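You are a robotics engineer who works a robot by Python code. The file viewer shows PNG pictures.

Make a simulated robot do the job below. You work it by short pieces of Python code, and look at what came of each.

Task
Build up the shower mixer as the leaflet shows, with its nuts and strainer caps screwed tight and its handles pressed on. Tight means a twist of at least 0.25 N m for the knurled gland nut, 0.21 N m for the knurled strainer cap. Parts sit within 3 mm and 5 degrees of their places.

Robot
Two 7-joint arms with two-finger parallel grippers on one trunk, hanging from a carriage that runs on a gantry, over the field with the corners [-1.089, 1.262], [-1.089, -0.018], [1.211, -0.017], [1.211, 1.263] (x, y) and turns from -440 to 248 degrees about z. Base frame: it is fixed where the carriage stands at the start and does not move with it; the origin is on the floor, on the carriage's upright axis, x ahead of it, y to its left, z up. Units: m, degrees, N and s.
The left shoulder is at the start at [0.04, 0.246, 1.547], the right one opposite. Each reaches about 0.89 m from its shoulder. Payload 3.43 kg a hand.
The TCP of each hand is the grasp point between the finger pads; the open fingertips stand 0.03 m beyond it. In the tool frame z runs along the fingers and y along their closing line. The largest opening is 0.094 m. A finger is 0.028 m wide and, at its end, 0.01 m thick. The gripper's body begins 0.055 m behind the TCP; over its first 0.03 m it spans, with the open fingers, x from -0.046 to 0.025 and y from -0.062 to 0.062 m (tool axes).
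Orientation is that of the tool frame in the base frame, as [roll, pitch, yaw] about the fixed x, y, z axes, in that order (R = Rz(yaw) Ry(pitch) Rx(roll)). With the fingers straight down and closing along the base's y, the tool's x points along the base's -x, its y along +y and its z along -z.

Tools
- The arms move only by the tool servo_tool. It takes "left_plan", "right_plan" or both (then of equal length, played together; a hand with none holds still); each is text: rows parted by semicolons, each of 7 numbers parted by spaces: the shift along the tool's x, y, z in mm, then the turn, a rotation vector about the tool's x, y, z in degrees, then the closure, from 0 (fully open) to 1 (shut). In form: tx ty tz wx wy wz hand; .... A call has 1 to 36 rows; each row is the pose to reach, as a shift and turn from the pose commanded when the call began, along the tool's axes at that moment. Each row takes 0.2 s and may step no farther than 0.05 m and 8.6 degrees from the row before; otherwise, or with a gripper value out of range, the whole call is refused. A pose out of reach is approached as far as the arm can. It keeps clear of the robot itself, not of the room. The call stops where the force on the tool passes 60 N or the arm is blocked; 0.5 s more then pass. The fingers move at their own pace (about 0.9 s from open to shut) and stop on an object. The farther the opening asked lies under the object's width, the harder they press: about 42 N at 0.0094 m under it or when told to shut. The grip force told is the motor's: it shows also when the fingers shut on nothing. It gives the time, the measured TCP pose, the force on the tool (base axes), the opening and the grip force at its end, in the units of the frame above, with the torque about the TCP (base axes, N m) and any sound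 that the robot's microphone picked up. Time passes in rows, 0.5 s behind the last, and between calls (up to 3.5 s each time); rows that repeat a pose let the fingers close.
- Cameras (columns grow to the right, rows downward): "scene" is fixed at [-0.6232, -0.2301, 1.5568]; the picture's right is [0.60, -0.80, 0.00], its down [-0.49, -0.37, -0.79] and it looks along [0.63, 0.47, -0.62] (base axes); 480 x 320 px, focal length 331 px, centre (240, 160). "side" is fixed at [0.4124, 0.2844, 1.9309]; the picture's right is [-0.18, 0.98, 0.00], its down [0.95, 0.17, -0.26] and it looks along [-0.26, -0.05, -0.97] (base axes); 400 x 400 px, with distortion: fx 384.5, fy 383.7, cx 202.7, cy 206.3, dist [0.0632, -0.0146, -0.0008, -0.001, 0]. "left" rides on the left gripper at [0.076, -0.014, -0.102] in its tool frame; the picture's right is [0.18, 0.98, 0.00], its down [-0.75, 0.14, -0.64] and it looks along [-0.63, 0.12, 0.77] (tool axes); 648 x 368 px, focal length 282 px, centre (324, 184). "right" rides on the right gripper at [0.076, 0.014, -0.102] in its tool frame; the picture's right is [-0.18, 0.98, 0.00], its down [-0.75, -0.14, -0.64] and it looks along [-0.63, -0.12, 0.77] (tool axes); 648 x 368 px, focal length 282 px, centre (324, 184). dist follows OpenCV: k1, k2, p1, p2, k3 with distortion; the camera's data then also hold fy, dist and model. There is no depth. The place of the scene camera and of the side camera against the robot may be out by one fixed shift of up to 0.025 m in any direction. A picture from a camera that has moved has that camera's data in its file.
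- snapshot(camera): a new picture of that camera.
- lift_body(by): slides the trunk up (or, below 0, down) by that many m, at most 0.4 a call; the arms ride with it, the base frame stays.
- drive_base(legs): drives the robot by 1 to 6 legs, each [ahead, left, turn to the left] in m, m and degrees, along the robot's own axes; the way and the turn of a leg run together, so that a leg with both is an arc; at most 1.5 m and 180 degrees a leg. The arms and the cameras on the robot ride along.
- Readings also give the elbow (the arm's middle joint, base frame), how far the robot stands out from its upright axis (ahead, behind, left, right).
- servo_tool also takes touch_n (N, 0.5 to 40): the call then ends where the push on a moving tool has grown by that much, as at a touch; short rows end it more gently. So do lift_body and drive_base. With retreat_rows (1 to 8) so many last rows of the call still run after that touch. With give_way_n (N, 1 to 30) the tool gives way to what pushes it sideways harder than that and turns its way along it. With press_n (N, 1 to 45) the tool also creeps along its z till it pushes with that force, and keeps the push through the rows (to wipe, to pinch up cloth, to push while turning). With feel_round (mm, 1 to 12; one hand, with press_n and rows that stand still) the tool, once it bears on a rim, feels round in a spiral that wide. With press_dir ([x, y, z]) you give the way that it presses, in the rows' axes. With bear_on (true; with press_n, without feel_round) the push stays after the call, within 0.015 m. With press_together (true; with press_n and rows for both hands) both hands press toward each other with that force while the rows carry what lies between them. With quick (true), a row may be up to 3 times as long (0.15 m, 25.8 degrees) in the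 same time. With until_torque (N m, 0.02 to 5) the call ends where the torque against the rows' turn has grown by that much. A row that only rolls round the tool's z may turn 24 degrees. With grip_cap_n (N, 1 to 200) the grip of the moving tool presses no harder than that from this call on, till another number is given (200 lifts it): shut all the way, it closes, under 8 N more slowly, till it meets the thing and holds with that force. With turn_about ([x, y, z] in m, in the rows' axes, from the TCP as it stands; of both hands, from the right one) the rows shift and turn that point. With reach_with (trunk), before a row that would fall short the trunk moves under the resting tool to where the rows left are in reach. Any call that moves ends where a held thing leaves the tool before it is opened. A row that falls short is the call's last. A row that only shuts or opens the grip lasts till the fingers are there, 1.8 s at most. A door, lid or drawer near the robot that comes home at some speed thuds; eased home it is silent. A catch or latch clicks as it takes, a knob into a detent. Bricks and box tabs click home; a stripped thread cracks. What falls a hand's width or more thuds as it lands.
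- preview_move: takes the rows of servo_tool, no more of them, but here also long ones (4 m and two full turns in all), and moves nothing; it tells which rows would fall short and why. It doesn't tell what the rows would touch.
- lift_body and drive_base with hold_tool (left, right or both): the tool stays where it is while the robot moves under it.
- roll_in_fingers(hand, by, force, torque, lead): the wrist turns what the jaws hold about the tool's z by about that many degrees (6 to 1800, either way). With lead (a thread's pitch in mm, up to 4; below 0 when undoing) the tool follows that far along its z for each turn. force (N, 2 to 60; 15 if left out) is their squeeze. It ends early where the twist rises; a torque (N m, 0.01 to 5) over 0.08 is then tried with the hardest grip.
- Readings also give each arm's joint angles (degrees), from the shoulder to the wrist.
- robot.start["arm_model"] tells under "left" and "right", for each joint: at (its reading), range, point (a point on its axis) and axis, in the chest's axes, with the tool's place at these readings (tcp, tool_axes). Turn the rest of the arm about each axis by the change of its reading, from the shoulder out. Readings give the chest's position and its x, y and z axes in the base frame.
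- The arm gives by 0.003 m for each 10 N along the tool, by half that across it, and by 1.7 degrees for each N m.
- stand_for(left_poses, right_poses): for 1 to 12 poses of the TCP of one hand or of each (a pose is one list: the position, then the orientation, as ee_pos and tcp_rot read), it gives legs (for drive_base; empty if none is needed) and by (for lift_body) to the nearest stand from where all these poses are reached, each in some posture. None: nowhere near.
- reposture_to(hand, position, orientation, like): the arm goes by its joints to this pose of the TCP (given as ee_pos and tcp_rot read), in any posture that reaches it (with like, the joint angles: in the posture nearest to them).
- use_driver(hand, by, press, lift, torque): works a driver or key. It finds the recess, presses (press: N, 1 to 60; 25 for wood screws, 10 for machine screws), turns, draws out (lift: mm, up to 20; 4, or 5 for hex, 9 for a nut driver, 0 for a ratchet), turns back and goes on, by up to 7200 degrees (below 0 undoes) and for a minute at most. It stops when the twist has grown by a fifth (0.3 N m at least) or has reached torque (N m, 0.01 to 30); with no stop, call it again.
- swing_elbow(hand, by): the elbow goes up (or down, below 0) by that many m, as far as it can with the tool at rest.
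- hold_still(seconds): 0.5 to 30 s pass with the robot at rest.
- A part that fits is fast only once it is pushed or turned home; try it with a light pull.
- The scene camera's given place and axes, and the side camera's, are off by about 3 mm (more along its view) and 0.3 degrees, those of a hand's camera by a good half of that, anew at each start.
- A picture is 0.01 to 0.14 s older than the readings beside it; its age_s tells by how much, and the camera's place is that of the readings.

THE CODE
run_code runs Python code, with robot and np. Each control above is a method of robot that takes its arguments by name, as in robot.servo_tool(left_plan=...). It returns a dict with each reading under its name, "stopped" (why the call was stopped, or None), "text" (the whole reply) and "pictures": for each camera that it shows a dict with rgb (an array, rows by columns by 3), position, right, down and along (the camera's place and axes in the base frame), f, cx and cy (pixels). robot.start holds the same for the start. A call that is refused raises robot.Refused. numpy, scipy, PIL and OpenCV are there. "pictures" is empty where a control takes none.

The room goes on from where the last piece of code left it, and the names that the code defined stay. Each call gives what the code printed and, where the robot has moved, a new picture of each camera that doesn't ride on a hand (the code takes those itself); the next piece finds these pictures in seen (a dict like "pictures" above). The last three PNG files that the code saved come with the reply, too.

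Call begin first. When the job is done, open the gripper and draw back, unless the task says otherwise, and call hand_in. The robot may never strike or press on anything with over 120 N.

Request:
begin()

```text
The code runs in /workdir/runs/start0.
time: 0.0
left_ee_pos: [0.3569, 0.4405, 1.1785]
left_tcp_rot: [180.0, 0.0, -179.9]
left_wrist_force: [0.0, -0.3, 0.3]
left_moment: [0.0, -0.02, -0.03]
left_finger_gap: 0.0937
left_gripper_force: 0.0
left_joint angles: [33.6, 77.8, -45.1, 112.0, -83.6, -13.5, 119.0]
left_elbow: [0.1101, 0.5717, 1.4818]
right_ee_pos: [0.391, 0.025, 1.116]
right_tcp_rot: [-179.9, 0.0, 180.0]
right_wrist_force: [0.3, 0.1, -1.3]
right_moment: [0.03, 0.01, -0.02]
right_finger_gap: 0.0939
right_gripper_force: 0.0
right_joint angles: [8.7, -5.7, -38.4, 98.3, 3.0, -108.7, 36.0]
right_elbow: [0.1136, -0.1929, 1.2219]
trunk travel left (down, up): [-0.7, 0.081]
robot x, y, heading: [0.0007, 0.0015, -0.0]
stands out: [0.445, 0.094, 0.647, 0.309]
chest position: [0.0019, -0.0001, 1.5473]
chest axes: [[1.0, 0.0, 0.0], [0.0, 1.0, 0.0], [0.0, 0.0, 1.0]]
at 0 s; pictures: scene, side
```

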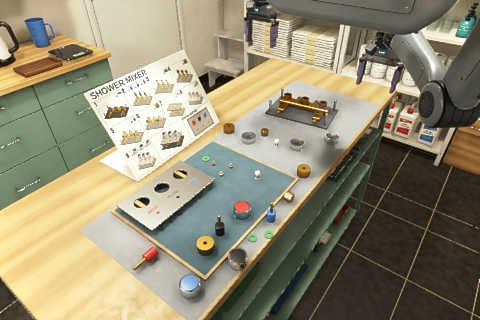

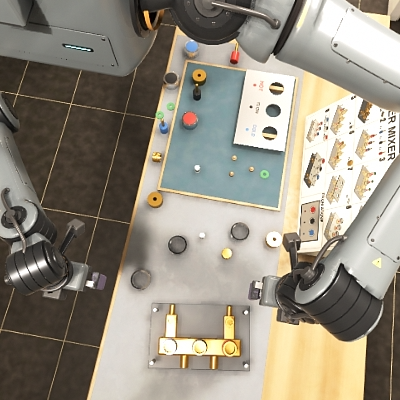

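```python
from PIL import Image
import cv2, json
print(robot.start.keys())
for k,v in robot.start.items():
    if k not in('pictures','text'): print(k,v)
for c,p in robot.start['pictures'].items():
    print(c,{k:v for k,v in p.items() if k!='rgb'})
def save(p,name,scale=1):
    im=Image.fromarray(p['rgb'] if isinstance(p,dict) else p)
    if scale!=1: im=im.resize((int(im.width*scale),int(im.height*scale)),Image.LANCZOS)
    im.save(name)
r=robot.snapshot(camera='left'); print(r.keys()); pl=r['pictures']['left']; save(pl,'l.png',2)
r=robot.snapshot(camera='right'); pr=r['pictures']['right']; save(pr,'r.png',2)
print({k:v for k,v in pl.items() if k!='rgb'})
save(robot.start['pictures']['scene'],'s.png',3)
```

```text
dict_keys(['stopped', 'text', 'time', 'left_ee_pos', 'left_tcp_rot', 'left_wrist_force', 'left_moment', 'left_finger_gap', 'left_gripper_force', 'left_joint angles', 'left_elbow', 'right_ee_pos', 'right_tcp_rot', 'right_wrist_force', 'right_moment', 'right_finger_gap', 'right_gripper_force', 'right_joint angles', 'right_elbow', 'trunk travel left (down, up)', 'robot x, y, heading', 'stands out', 'chest position', 'chest axes', 'pictures', 'arm_model'])
stopped None
time 0.0
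left_ee_pos [0.3569, 0.4405, 1.1785]
left_tcp_rot [180.0, 0.0, -179.9]
left_wrist_force [0.0, -0.3, 0.3]
left_moment [0.0, -0.02, -0.03]
left_finger_gap 0.0937
left_gripper_force 0.0
left_joint angles [33.6, 77.8, -45.1, 112.0, -83.6, -13.5, 119.0]
left_elbow [0.1101, 0.5717, 1.4818]
right_ee_pos [0.391, 0.025, 1.116]
right_tcp_rot [-179.9, 0.0, 180.0]
right_wrist_force [0.3, 0.1, -1.3]
right_moment [0.03, 0.01, -0.02]
right_finger_gap 0.0939
right_gripper_force 0.0
right_joint angles [8.7, -5.7, -38.4, 98.3, 3.0, -108.7, 36.0]
right_elbow [0.1136, -0.1929, 1.2219]
trunk travel left (down, up) [-0.7, 0.081]
robot x, y, heading [0.0007, 0.0015, -0.0]
stands out [0.445, 0.094, 0.647, 0.309]
chest position [0.0019, -0.0001, 1.5473]
chest axes [[1.0, 0.0, 0.0], [0.0, 1.0, 0.0], [0.0, 0.0, 1.0]]
arm_model {'left': {'at': [33.62, 77.83, -45.14, 111.97, -83.65, -13.46, 119.02], 'range': [[-66.0, 170.0], [-23.0, 147.0], [-147.0, 147.0], [2.0, 144.0], [-84.0, 84.0], [-115.0, 115.0], [-172.0, 172.0]], 'point': [[0.04, 0.1732, 0.0], [0.04, 0.2462, 0.0], [0.0519, 0.3455, -0.0178], [0.1099, 0.5727, -0.0653], [0.3672, 0.4566, -0.1029], [0.3584, 0.4407, -0.1789], [0.3584, 0.4407, -0.2339]], 'axis': [[0.0, -1.0, 0.0], [0.8328, 0.0, 0.5536], [-0.1167, -0.9775, 0.1755], [-0.2085, -0.1487, -0.9667], [-0.4715, -0.8507, 0.2325], [-0.8747, 0.4847, -0.0003], [-0.0004, 0.0, 1.0]], 'slides': [False, False, False, False, False, False, False], 'tcp': [0.3585, 0.4407, -0.3689], 'tool_axes': [[-1.0, -0.0005, -0.0004], [-0.0005, 1.0, 0.0], [0.0004, 0.0, -1.0]]}, 'right': {'at': [8.72, -5.75, -38.42, 98.3, 2.97, -108.7, 35.95], 'range': [[-66.0, 170.0], [-23.0, 147.0], [-147.0, 147.0], [2.0, 144.0], [-84.0, 84.0], [-115.0, 115.0], [-172.0, 172.0]], 'point': [[0.04, -0.1732, 0.0], [0.04, -0.2462, 0.0],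 [0.0553, -0.236, -0.0999], [0.115, -0.1929, -0.3275], [0.3312, -0.018, -0.2665], [0.3912, 0.0255, -0.2414], [0.3912, 0.0255, -0.2964]], 'axis': [[0.0, -1.0, 0.0], [-0.9885, 0.0, -0.1515], [0.1508, 0.1002, -0.9835], [0.6261, -0.7796, 0.0166], [0.2596, 0.1883, -0.9472], [0.5871, -0.8095, -0.0001], [0.0, 0.0001, -1.0]], 'slides': [False, False, False, False, False, False, False], 'tcp': [0.3912, 0.0255, -0.4314], 'tool_axes': [[-1.0, 0.0, 0.0], [0.0, 1.0, 0.0001], [0.0, 0.0001, -1.0]]}}
scene {'position': array([-0.6232, -0.2301,  1.5568]), 'right': array([ 0.6031, -0.7976,  0.    ]), 'down': array([-0.4941, -0.3736, -0.785 ]), 'along': array([ 0.6262,  0.4735, -0.6194]), 'f': 330.7, 'cx': 240.0, 'cy': 160.0, 'age_s': 0.048}
right {'position': array([0.3148, 0.0397, 1.2188]), 'right': array([ 1.832e-01,  9.831e-01, -5.000e-04]), 'down': array([ 0.7532, -0.14  ,  0.6427]), 'along': array([ 0.6318, -0.1181, -0.7661]), 'f': 281.6, 'cx': 324.0, 'cy': 184.0, 'age_s': 0.031}
left {'position': array([0.2819, 0.4268, 1.2818]), 'right': array([-1.826e-01,  9.832e-01,  7.000e-04]), 'down': array([0.7545, 0.1396, 0.6413]), 'along': array([ 0.6303,  0.1176, -0.7674]), 'f': 281.6, 'cx': 324.0, 'cy': 184.0, 'age_s': 0.038}
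side {'position': array([0.4124, 0.2844, 1.9309]), 'right': array([-0.1793,  0.9838,  0.    ]), 'down': array([ 0.95  ,  0.1731, -0.2597]), 'along': array([-0.2555, -0.0466, -0.9657]), 'f': 384.5, 'cx': 202.7, 'cy': 206.3, 'fy': 383.7, 'dist': array([ 0.0632, -0.0146, -0.0008, -0.001 ,  0.    ]), 'model': 'radial', 'age_s': 0.032}
dict_keys(['stopped', 'text', 'taken', 'pictures'])
{'position': array([0.2819, 0.4268, 1.2818]), 'right': array([-1.826e-01,  9.832e-01,  7.000e-04]), 'down': array([0.7545, 0.1396, 0.6413]), 'along': array([ 0.6303,  0.1176, -0.7674]), 'f': 281.6, 'cx': 324.0, 'cy': 184.0, 'age_s': 0.038}
at 0 s; pictures: l.png, r.png, s.png
```

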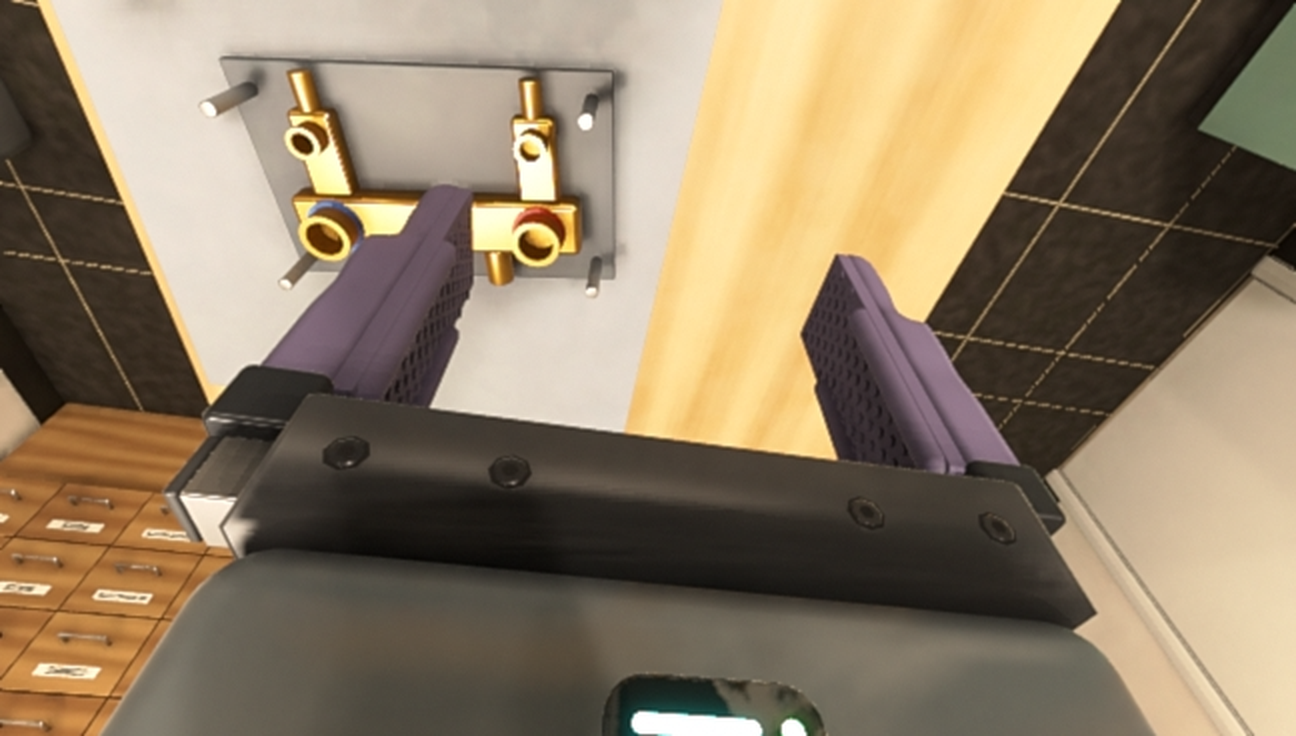

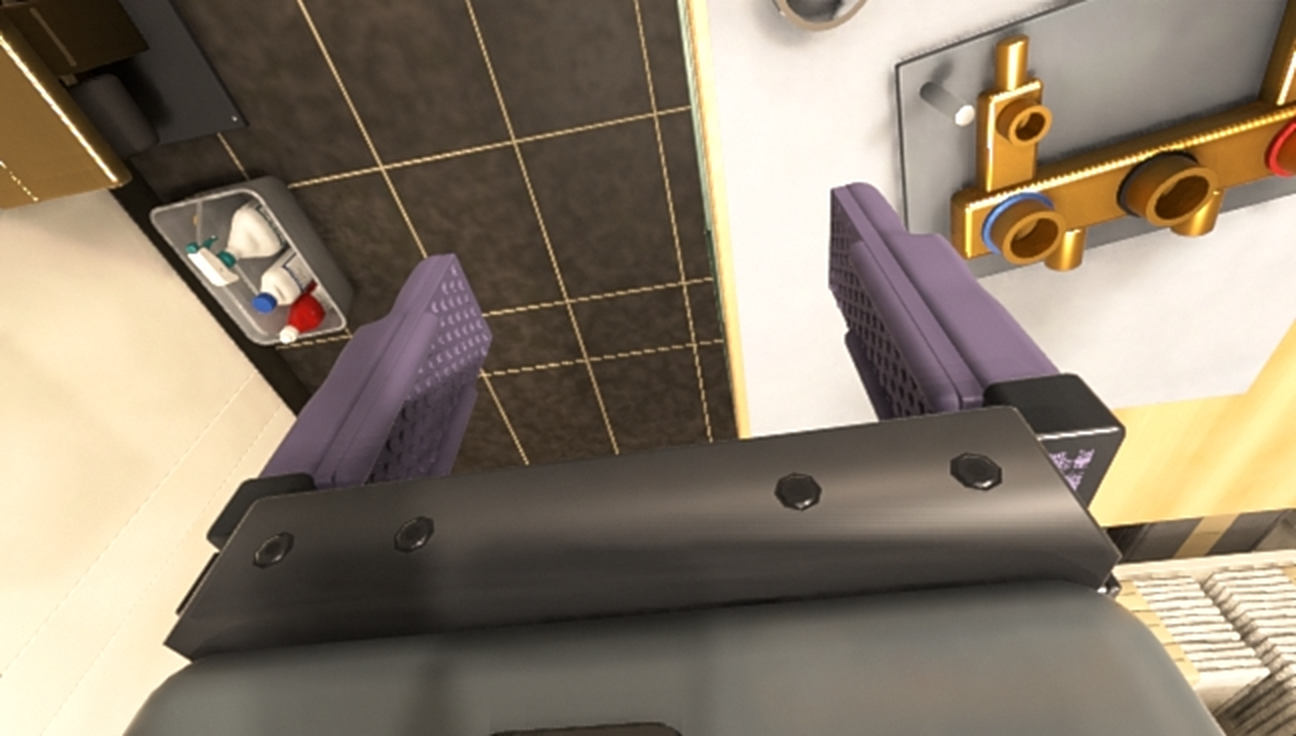

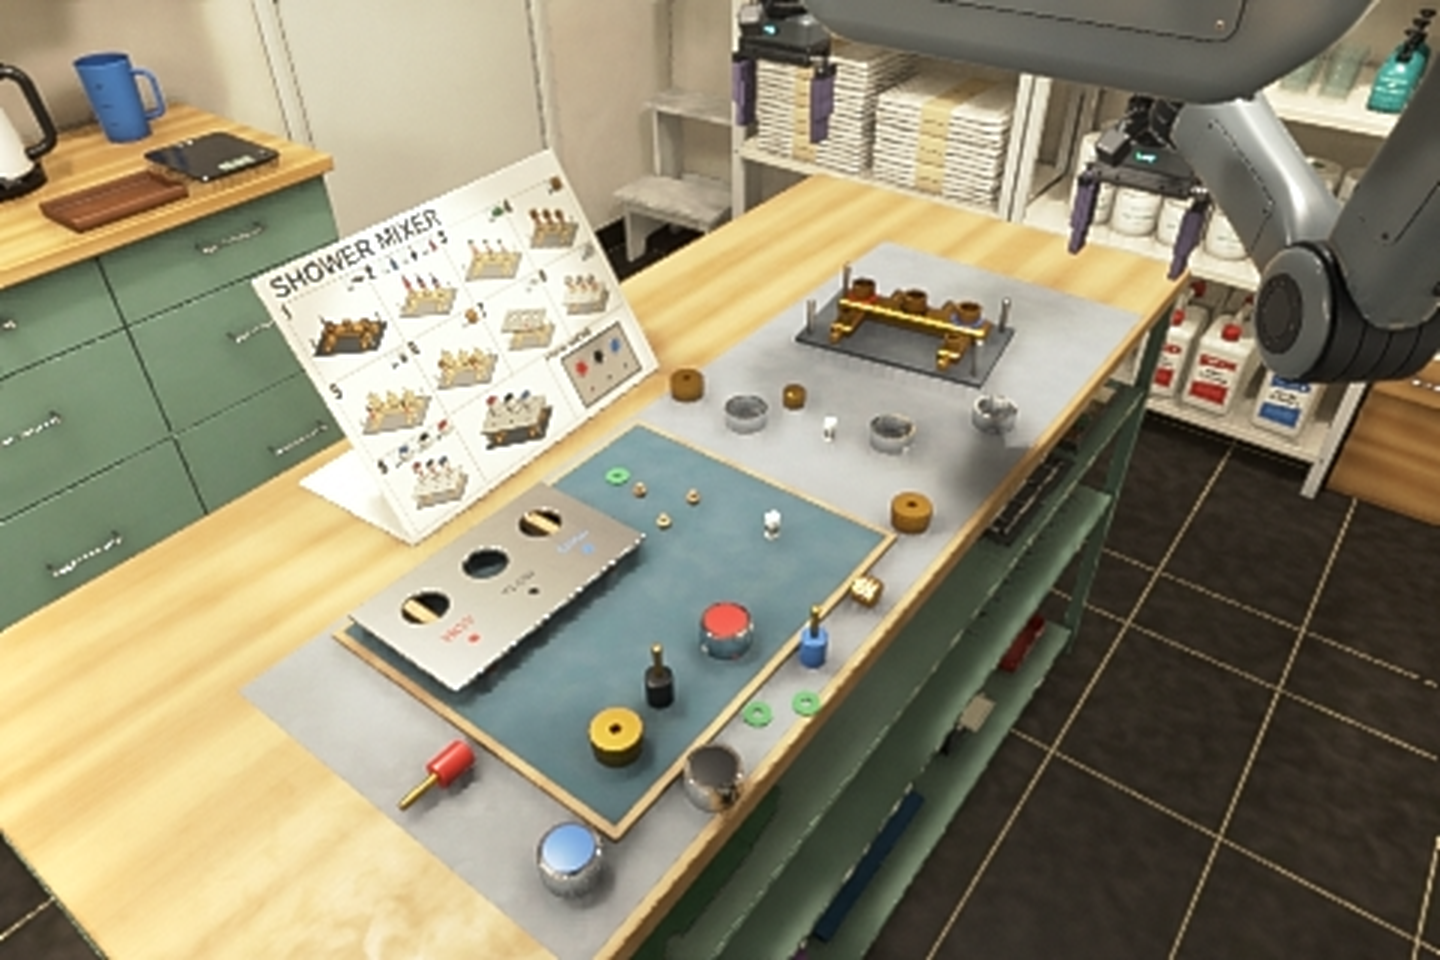

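```python
from scipy.spatial.transform import Rotation as Rot
np.set_printoptions(precision=4,suppress=True,linewidth=150)
def ray(p,u,v):
    if 'dist' in p:
        K=np.array([[p['f'],0,p['cx']],[0,p.get('fy',p['f']),p['cy']],[0,0,1]])
        x,y=cv2.undistortPoints(np.array([[[u,v]]],float),K,np.array(p['dist'],float))[0,0]
    else:
        x=(u-p['cx'])/p['f']; y=(v-p['cy'])/p['f']
    d=p['along']+x*p['right']+y*p['down']
    return np.array(p['position']),d/np.linalg.norm(d)
def onz(p,u,v,z):
    o,d=ray(p,u,v); return o+d*(z-o[2])/d[2]
def tri(*obs):
    A=np.zeros((3,3));b=np.zeros(3);L=[]
    for p,u,v in obs:
        o,d=ray(p,u,v);M=np.eye(3)-np.outer(d,d);A+=M;b+=M@o;L.append((o,M))
    X=np.linalg.solve(A,b)
    return X,[round(float(np.linalg.norm(M@(X-o)))*1000,1) for o,M in L]
def proj(p,X):
    X=np.asarray(X,float)-p['position'];z=X@p['along'];x=X@p['right']/z;y=X@p['down']/z
    if 'dist' in p:
        k1,k2,p1,p2,k3=p['dist'];r2=x*x+y*y;s=1+k1*r2+k2*r2*r2+k3*r2**3
        x,y=x*s+2*p1*x*y+p2*(r2+2*x*x),y*s+p1*(r2+2*y*y)+2*p2*x*y
    return np.stack([p['cx']+p['f']*x,p['cy']+p.get('fy',p['f'])*y],-1)
sc=robot.start['pictures']['scene'];sd=robot.start['pictures']['side']
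save(sd,'sd.png',3)
for n,a,b in [('red handle',(727,620),(189,119)),('blue handle',(570,848),(191,47)),('green',(617,476),(264.5,174)),('green2',(757,714),(160,115)),('tray corner',(892,537),(159,189)),('traycorner2',(637,425),(282,209))]:
    print(n,tri((sc,a[0]/3,a[1]/3),(sd,*b)))
print(tri((pl,327/2,236/2),(pr,1030/2,233/2)))
print(tri((pl,207/2,107/2),(pr,964/2,115/2)))
print(tri((pl,221/2,58/2),(pr,897/2,63/2)))
```

```text
red handle (array([-0.1167,  0.146 ,  0.8968]), [0.9, 0.9])
blue handle (array([-0.3648,  0.1053,  0.8873]), [0.5, 0.5])
green (array([0.0049, 0.3915, 0.872 ]), [1.6, 1.6])
green2 (array([-0.1476,  0.0657,  0.8503]), [18.4, 18.4])
tray corner (array([0.1038, 0.0972, 0.868 ]), [2.4, 2.4])
traycorner2 (array([0.1011, 0.452 , 0.8639]), [6.6, 6.6])
(array([0.5074, 0.2346, 0.9107]), [0.1, 0.1])
(array([0.4274, 0.1814, 0.9174]), [0.5, 0.5])
(array([0.4126, 0.1646, 0.8645]), [0.8, 0.8])
at 0 s; pictures: sd.png
```

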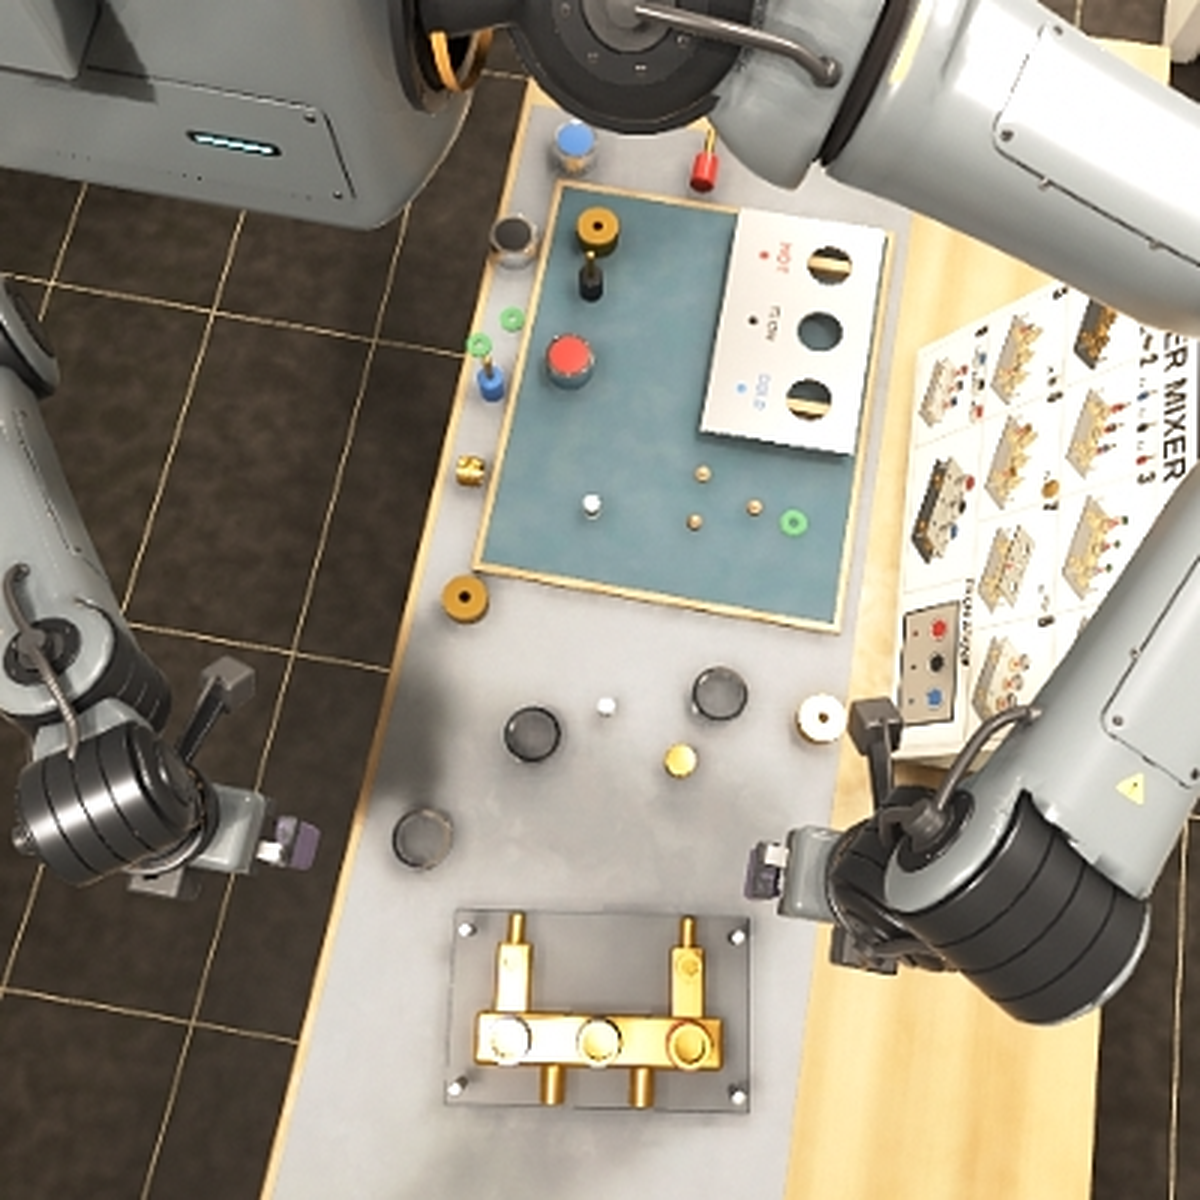

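```python
print(tri((sc,410/3,543/3),(sd,918/3,352/3)))
print(tri((sc,660/3,372/3),(sd,893/3,758/3)))
print(tri((sc,472/3,317/3),(sd,1050/3,490/3)))
print(tri((sc,441/3,238/3),(sd,1146/3,478/3)))
S={'last':robot.start}
def upd(r):
    if 'left_ee_pos' in r: S['last']=r
    return r
def pose(h):
    r=S['last']; return np.array(r[h+'_ee_pos'],float),Rot.from_euler('xyz',r[h+'_tcp_rot'],degrees=True)
def Rdown(yaw,tilt=0):
    # yaw: direction that -x_tool (camera's looking way) points to; tilt>0 leans fingers toward that direction
    return Rot.from_euler('z',yaw,degrees=True)*Rot.from_euler('y',-tilt,degrees=True)*Rot.from_euler('xyz',[180,0,180],degrees=True)
G={'left':0.0,'right':0.0}
def mkrows(h,P,R,g=None,step=0.03,ang=7.0,n=None,frm=None):
    p0,R0=pose(h) if frm is None else frm
    d=R0.inv().apply(np.asarray(P,float)-p0); w=(R0.inv()*R).as_rotvec(degrees=True)
    if n is None: n=int(max(1,np.ceil(np.linalg.norm(d)/step),np.ceil(np.linalg.norm(w)/ang)))
    g=G[h] if g is None else g
    return [list(d*1000*k/n)+list(w*k/n)+[g] for k in range(1,n+1)]
def txt(rows): return '; '.join(' '.join('%.3f'%x for x in r[:6])+' %.4f'%r[6] for r in rows)
def brief(r,h):
    print(h,'t',r.get('time'),'pos',r[h+'_ee_pos'],'rot',r[h+'_tcp_rot'],'F',r[h+'_wrist_force'],'M',r[h+'_moment'],'gap',r[h+'_finger_gap'],'gf',r[h+'_gripper_force'],'stop',r['stopped'])
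def servo(h,rows,quiet=False,**kw):
    r=upd(robot.servo_tool(**{h+'_plan':txt(rows)},**kw)); G[h]=rows[-1][6]
    if not quiet: brief(r,h)
    return r
def snap(c):
    return robot.snapshot(camera=c)['pictures'][c]
print(Rdown(0).as_matrix(),Rdown(90,33).as_matrix())
rows=mkrows('left',[0.05,0.36,1.16],Rdown(90,33))
r=robot.preview_move(left_plan=txt(rows)); print(r['text'])
```

```text
(array([-0.2026,  0.4923,  0.8644]), [0.7, 0.7])
(array([0.2166, 0.5116, 0.8591]), [6.1, 6.1])
(array([-0.0067,  0.5848,  1.0136]), [1.2, 1.2])
(array([0.0058, 0.6307, 1.0905]), [0.7, 0.7])
[[-1.  0.  0.]
 [ 0.  1.  0.]
 [ 0.  0. -1.]] [[-0.     -1.      0.    ]
 [-0.8387  0.      0.5446]
 [-0.5446  0.     -0.8387]]
left hand would fall short: row 6, 7, 8, 9, 10, 11, 12, 13, 14 (row 6: joint 7 at its end (1 is at the shoulder); short by 0.012 m and 4.0 degrees; the last pose is in reach with the trunk moved by 0.05 m; with reach_with the robot looks for a place from which the rows are in reach)
at 0 s; pictures: scene, side
```

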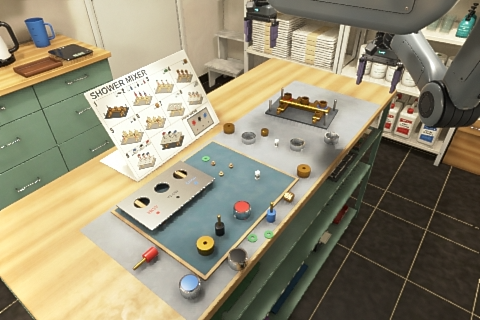

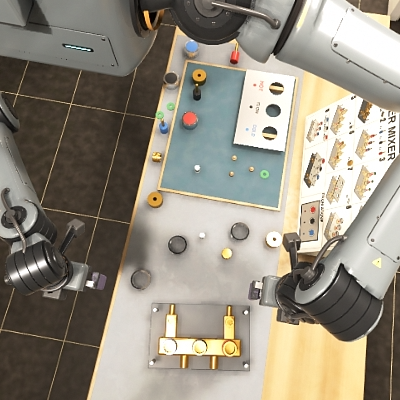

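```python
r=upd(robot.lift_body(by=0.075)); brief(r,'right')
r=upd(robot.drive_base(legs=[[0,0,90]])); print(r['text'])
```

```text
right t 1.5 pos [0.3909, 0.0257, 1.1897] rot [-179.9, 0.0, 180.0] F [-0.6, 0.0, 0.3] M [0.0, -0.01, 0.0] gap 0.0939 gf 0.0 stop None
time: 5.7
left_ee_pos: [-0.4522, 0.3432, 1.2532]
left_tcp_rot: [180.0, 0.0, -88.0]
left_wrist_force: [-0.2, -0.3, 1.1]
left_moment: [0.04, 0.0, -0.03]
left_finger_gap: 0.0937
left_gripper_force: 0.0
left_joint angles: [34.0, 77.9, -45.6, 111.9, -83.5, -13.4, 119.0]
left_elbow: [-0.5731, 0.0899, 1.5601]
right_ee_pos: [-0.0384, 0.3899, 1.1918]
right_tcp_rot: [-180.0, 0.0, -88.0]
right_wrist_force: [0.8, -0.1, -0.6]
right_moment: [0.01, -0.02, -0.04]
right_finger_gap: 0.0939
right_gripper_force: 0.0
right_joint angles: [8.8, -5.7, -38.5, 98.3, 3.1, -108.8, 35.9]
right_elbow: [0.1911, 0.1235, 1.2922]
trunk travel left (down, up): [-0.775, 0.006]
robot x, y, heading: [-0.0002, 0.0015, 92.0]
stands out: [0.445, 0.094, 0.647, 0.309]
chest position: [0.0002, -0.001, 1.6225]
chest axes: [[-0.0343, 0.9994, 0.0], [-0.9994, -0.0343, 0.0001], [0.0, 0.0, 1.0]]
at 6 s; pictures: scene, side
```

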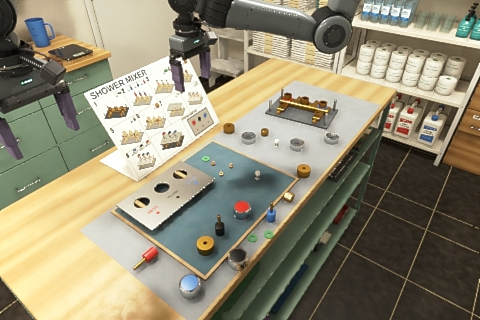

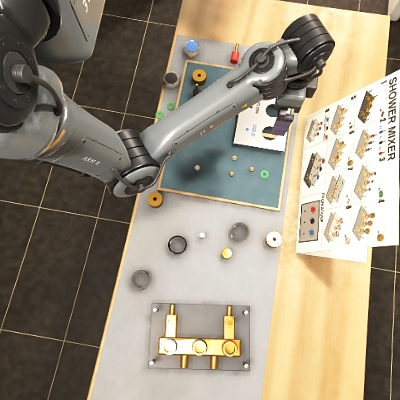

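```python
CAM={'left':np.array([0.076,-0.014,-0.102]),'right':np.array([0.076,0.014,-0.102])}
def tcp_for_cam(h,C,R): return np.asarray(C,float)-R.apply(CAM[h])
def goto(h,P,R=None,g=None,step=0.03,ang=7.0,check=True,quiet=False,**kw):
    if R is None: R=pose(h)[1]
    rows=mkrows(h,P,R,g,step,ang)
    if check:
        t=robot.preview_move(**{h+'_plan':txt(rows)})['text']
        if 'short' in t and 'would fall short' in t:
            print('PREVIEW:',t); return None
    return servo(h,rows,quiet=quiet,**kw)
R=Rdown(90,55)
P=tcp_for_cam('right',[0.0,0.33,1.10],R); print(P)
r=goto('right',P,R)
if r:
    p=snap('right'); save(p['rgb'][::-1,::-1],'r.png',2.5)
```

```text
[0.014  0.4571 1.1038]
right t 7.7 pos [0.0153, 0.4579, 1.1032] rot [179.7, 55.1, -90.2] F [-0.5, -0.3, -0.3] M [0.01, -0.02, 0.01] gap 0.0939 gf 0.0 stop None
at 8 s; pictures: scene, side, r.png
```

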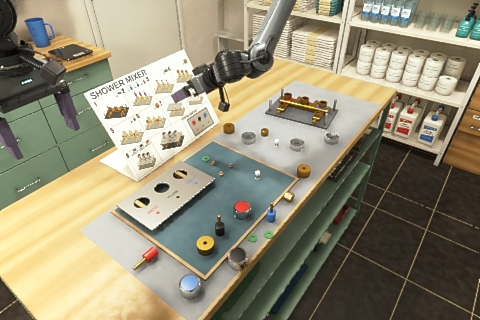

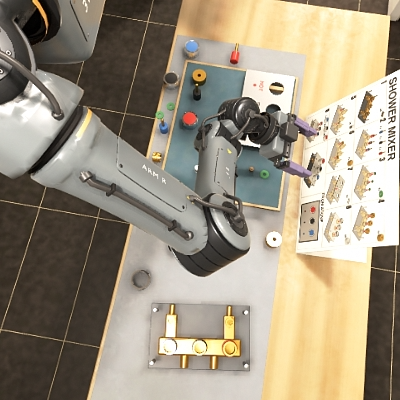

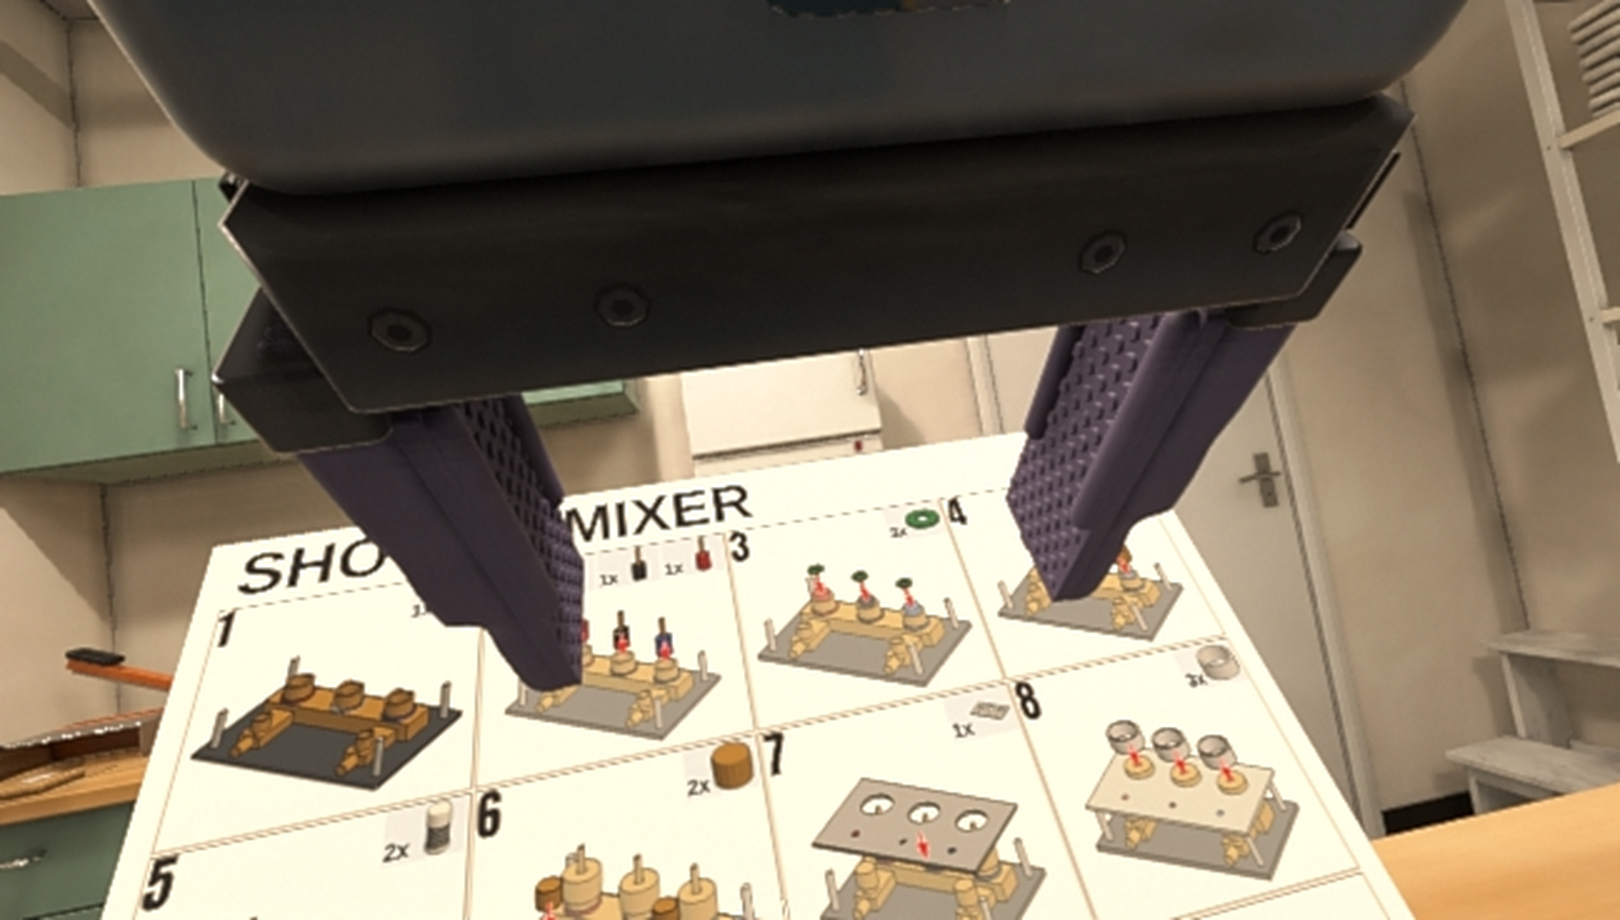

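```python
L0=np.array([-0.2026,0.4923,0.8644]);Lu=np.array([0.999,0.04,0]);Lv=np.array([-0.02,0.5,0.866]);Ln=np.cross(Lu,Lv)
R=Rdown(92,42)
LP=[]
def look_leaf(a,b,dist=0.175):
    T=L0+a*Lu+b*Lv
    # centre of free view: 22 deg from tool z
    d=R.apply([-np.sin(np.radians(24)),0,np.cos(np.radians(24))])
    C=T-d*dist
    P=tcp_for_cam('right',C,R)
    tip=P+R.apply([0,0,0.03]); print('tip clearance',(tip-L0)@Ln,P)
    r=goto('right',P,R)
    if r:
        p=snap('right');LP.append(p);return p
for i,(a,b) in enumerate([(0.12,0.215),(0.30,0.215)]):
    p=look_leaf(a,b,0.2)
    if p: save(p['rgb'][::-1,::-1][130:,60:600],'l%d.png'%i,3)
```

```text
tip clearance 0.04994388426953152 [-0.071   0.5471  1.107 ]
right t 9.3 pos [-0.0715, 0.5452, 1.1076] rot [-179.6, 41.6, -87.8] F [-1.3, 0.4, 0.4] M [-0.02, 0.0, -0.01] gap 0.0939 gf 0.0 stop None
tip clearance 0.04994388426953153 [0.1088 0.5543 1.107 ]
right t 11.2 pos [0.1077, 0.5568, 1.1036] rot [179.8, 42.1, -88.0] F [-0.2, -0.5, -0.5] M [-0.03, 0.03, 0.02] gap 0.0939 gf 0.1 stop None
at 11 s; pictures: scene, side, l0.png, l1.png
```

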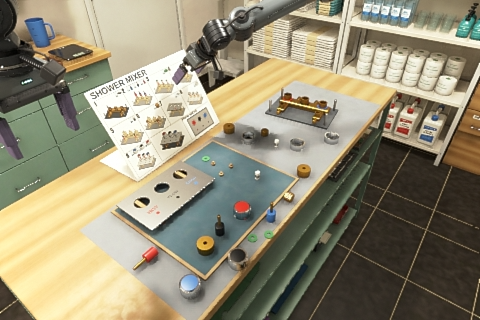

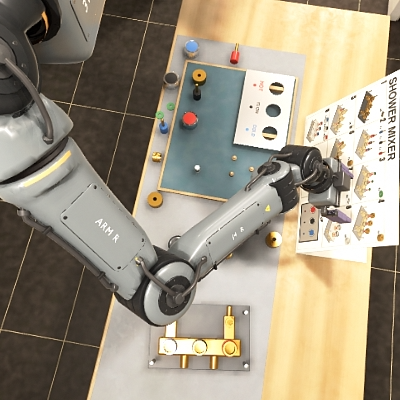

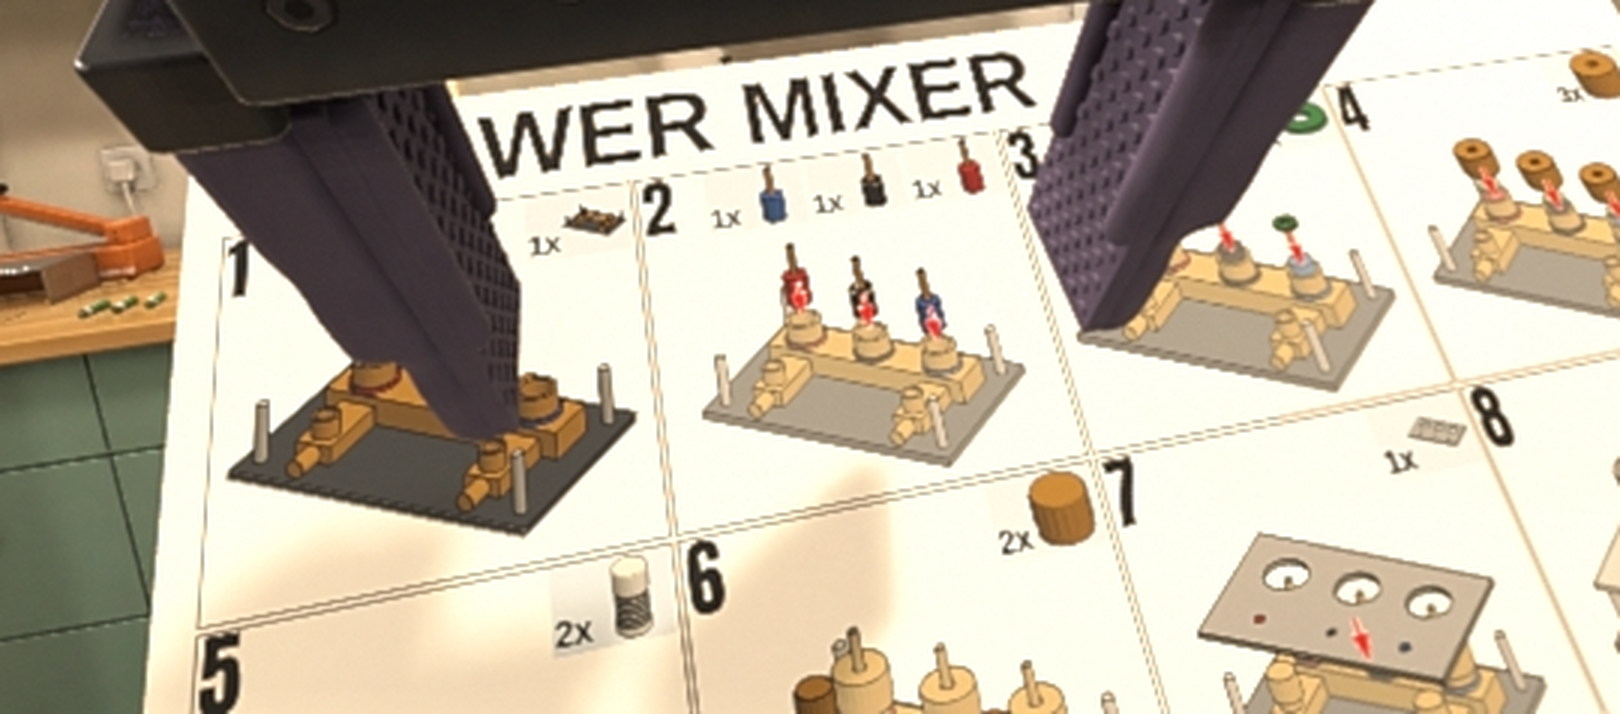

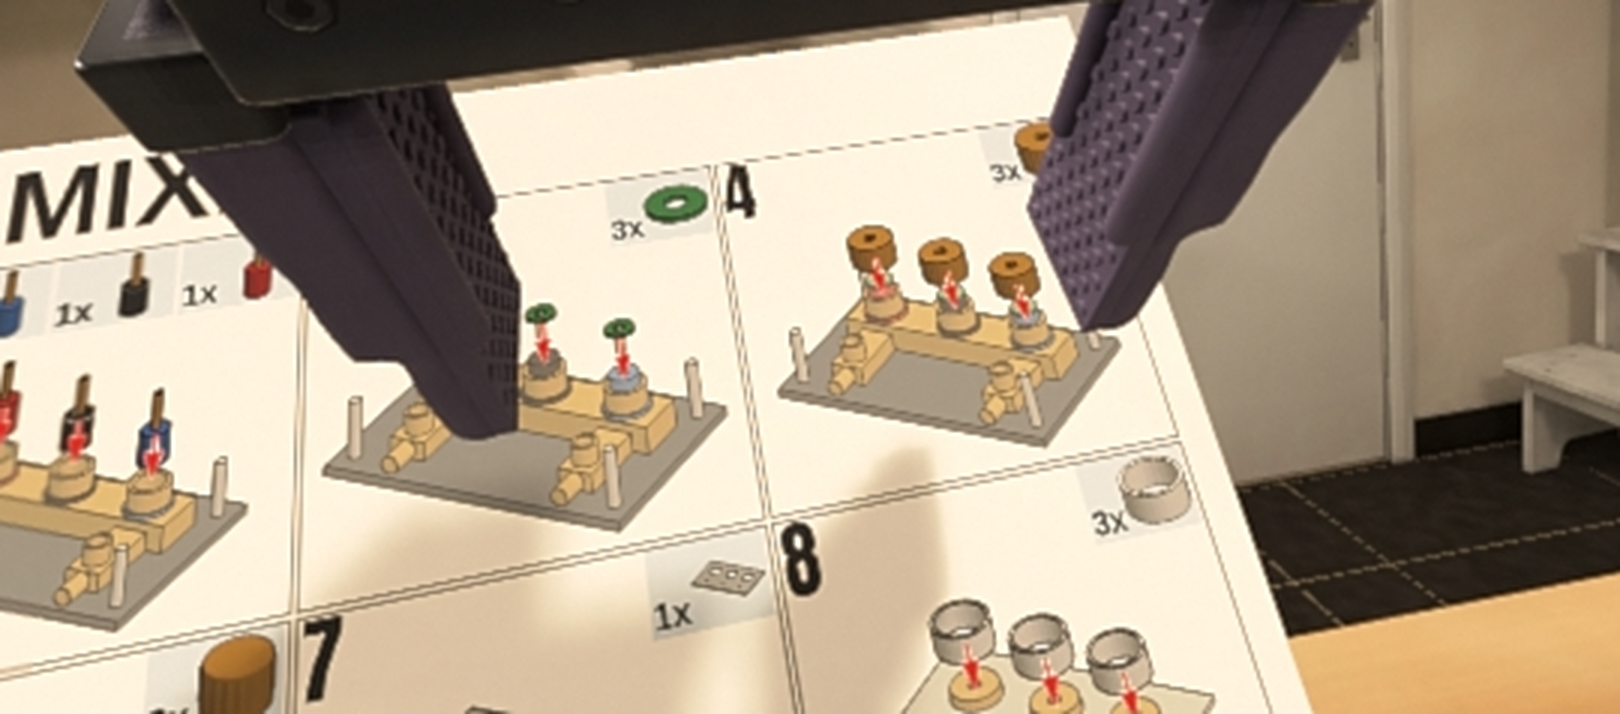

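```python
for i,(a,b) in enumerate([(0.31,0.115),(0.11,0.115)]):
    p=look_leaf(a,b,0.2)
    if p: save(p['rgb'][::-1,::-1][130:,60:600],'l%d.png'%i,3)
```

```text
tip clearance 0.04994388426953151 [0.1208 0.5047 1.0204]
right t 12.4 pos [0.1223, 0.5052, 1.023] rot [179.9, 42.1, -87.9] F [0.0, -1.4, 0.0] M [0.0, 0.0, -0.02] gap 0.0939 gf 0.0 stop None
tip clearance 0.049943884269531516 [-0.079   0.4967  1.0204]
right t 14.2 pos [-0.0809, 0.4984, 1.0203] rot [-179.9, 42.2, -88.4] F [0.0, 0.2, -0.3] M [-0.02, -0.01, 0.03] gap 0.0939 gf 0.0 stop None
at 14 s; pictures: scene, side, l0.png, l1.png
```

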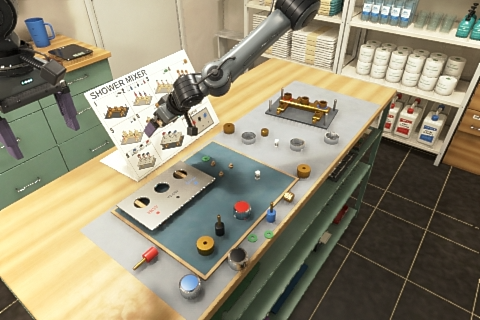

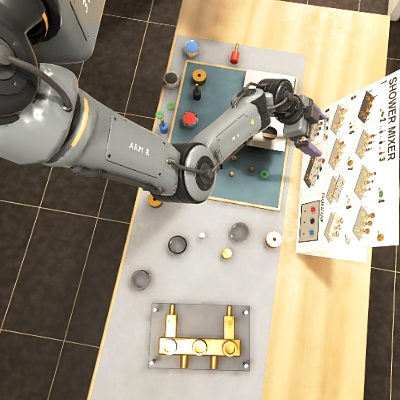

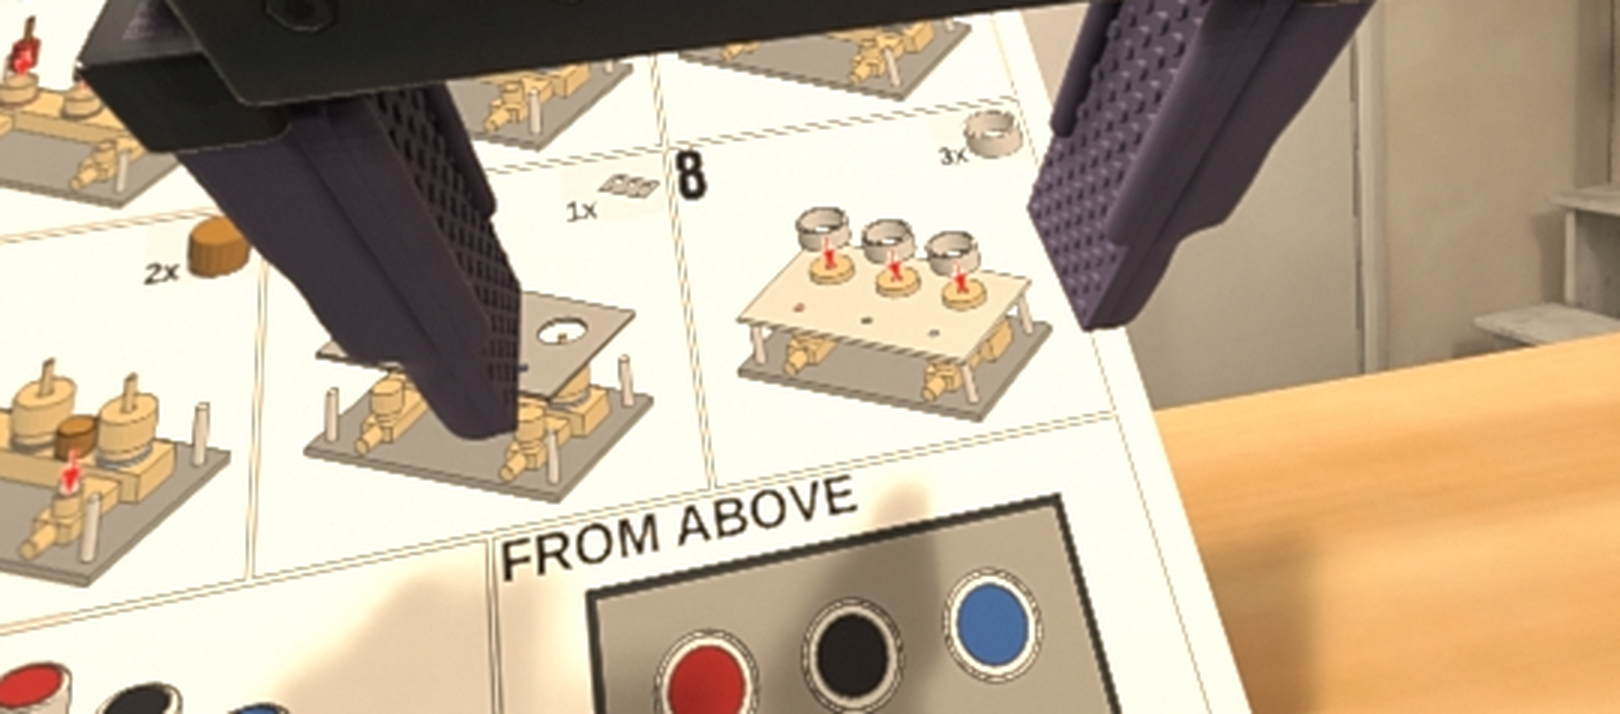

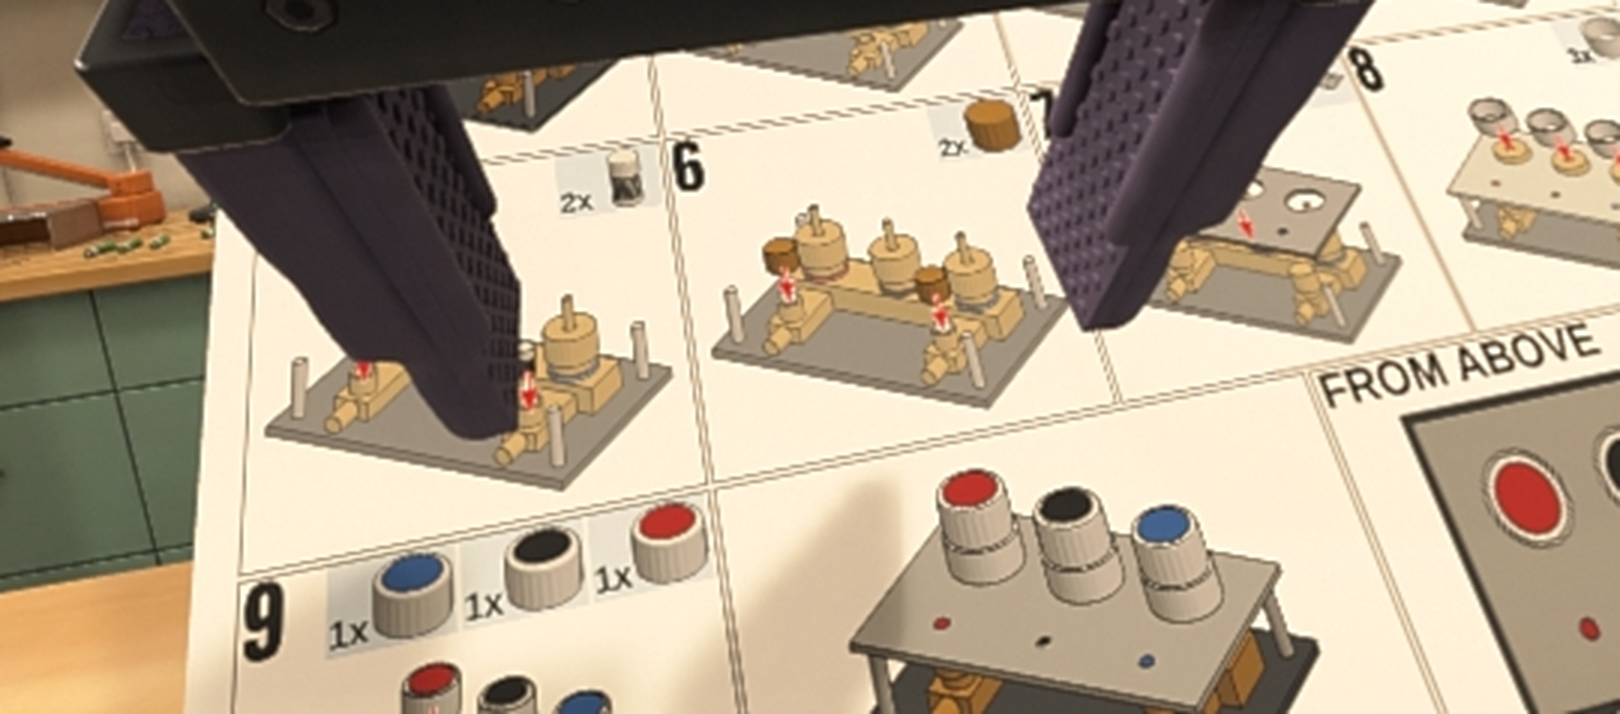

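```python
R=Rdown(92,30)
for i,(a,b) in enumerate([(0.10,0.05),(0.29,0.05)]):
    p=look_leaf(a,b,0.205)
    if p: save(p['rgb'][::-1,::-1][130:,60:600],'l%d.png'%i,3)
```

```text
tip clearance 0.051629726185797246 [-0.088   0.4728  0.9779]
right t 15.0 pos [-0.0873, 0.4724, 0.9765] rot [-179.7, 29.8, -87.5] F [0.1, 0.3, 0.3] M [-0.03, 0.02, 0.02] gap 0.0939 gf 0.0 stop None
tip clearance 0.051629726185797205 [0.1018 0.4804 0.9779]
right t 16.8 pos [0.1015, 0.4778, 0.976] rot [179.6, 30.3, -88.3] F [0.3, -0.1, 0.0] M [0.02, -0.03, 0.01] gap 0.0939 gf 0.0 stop None
at 17 s; pictures: scene, side, l0.png, l1.png
```

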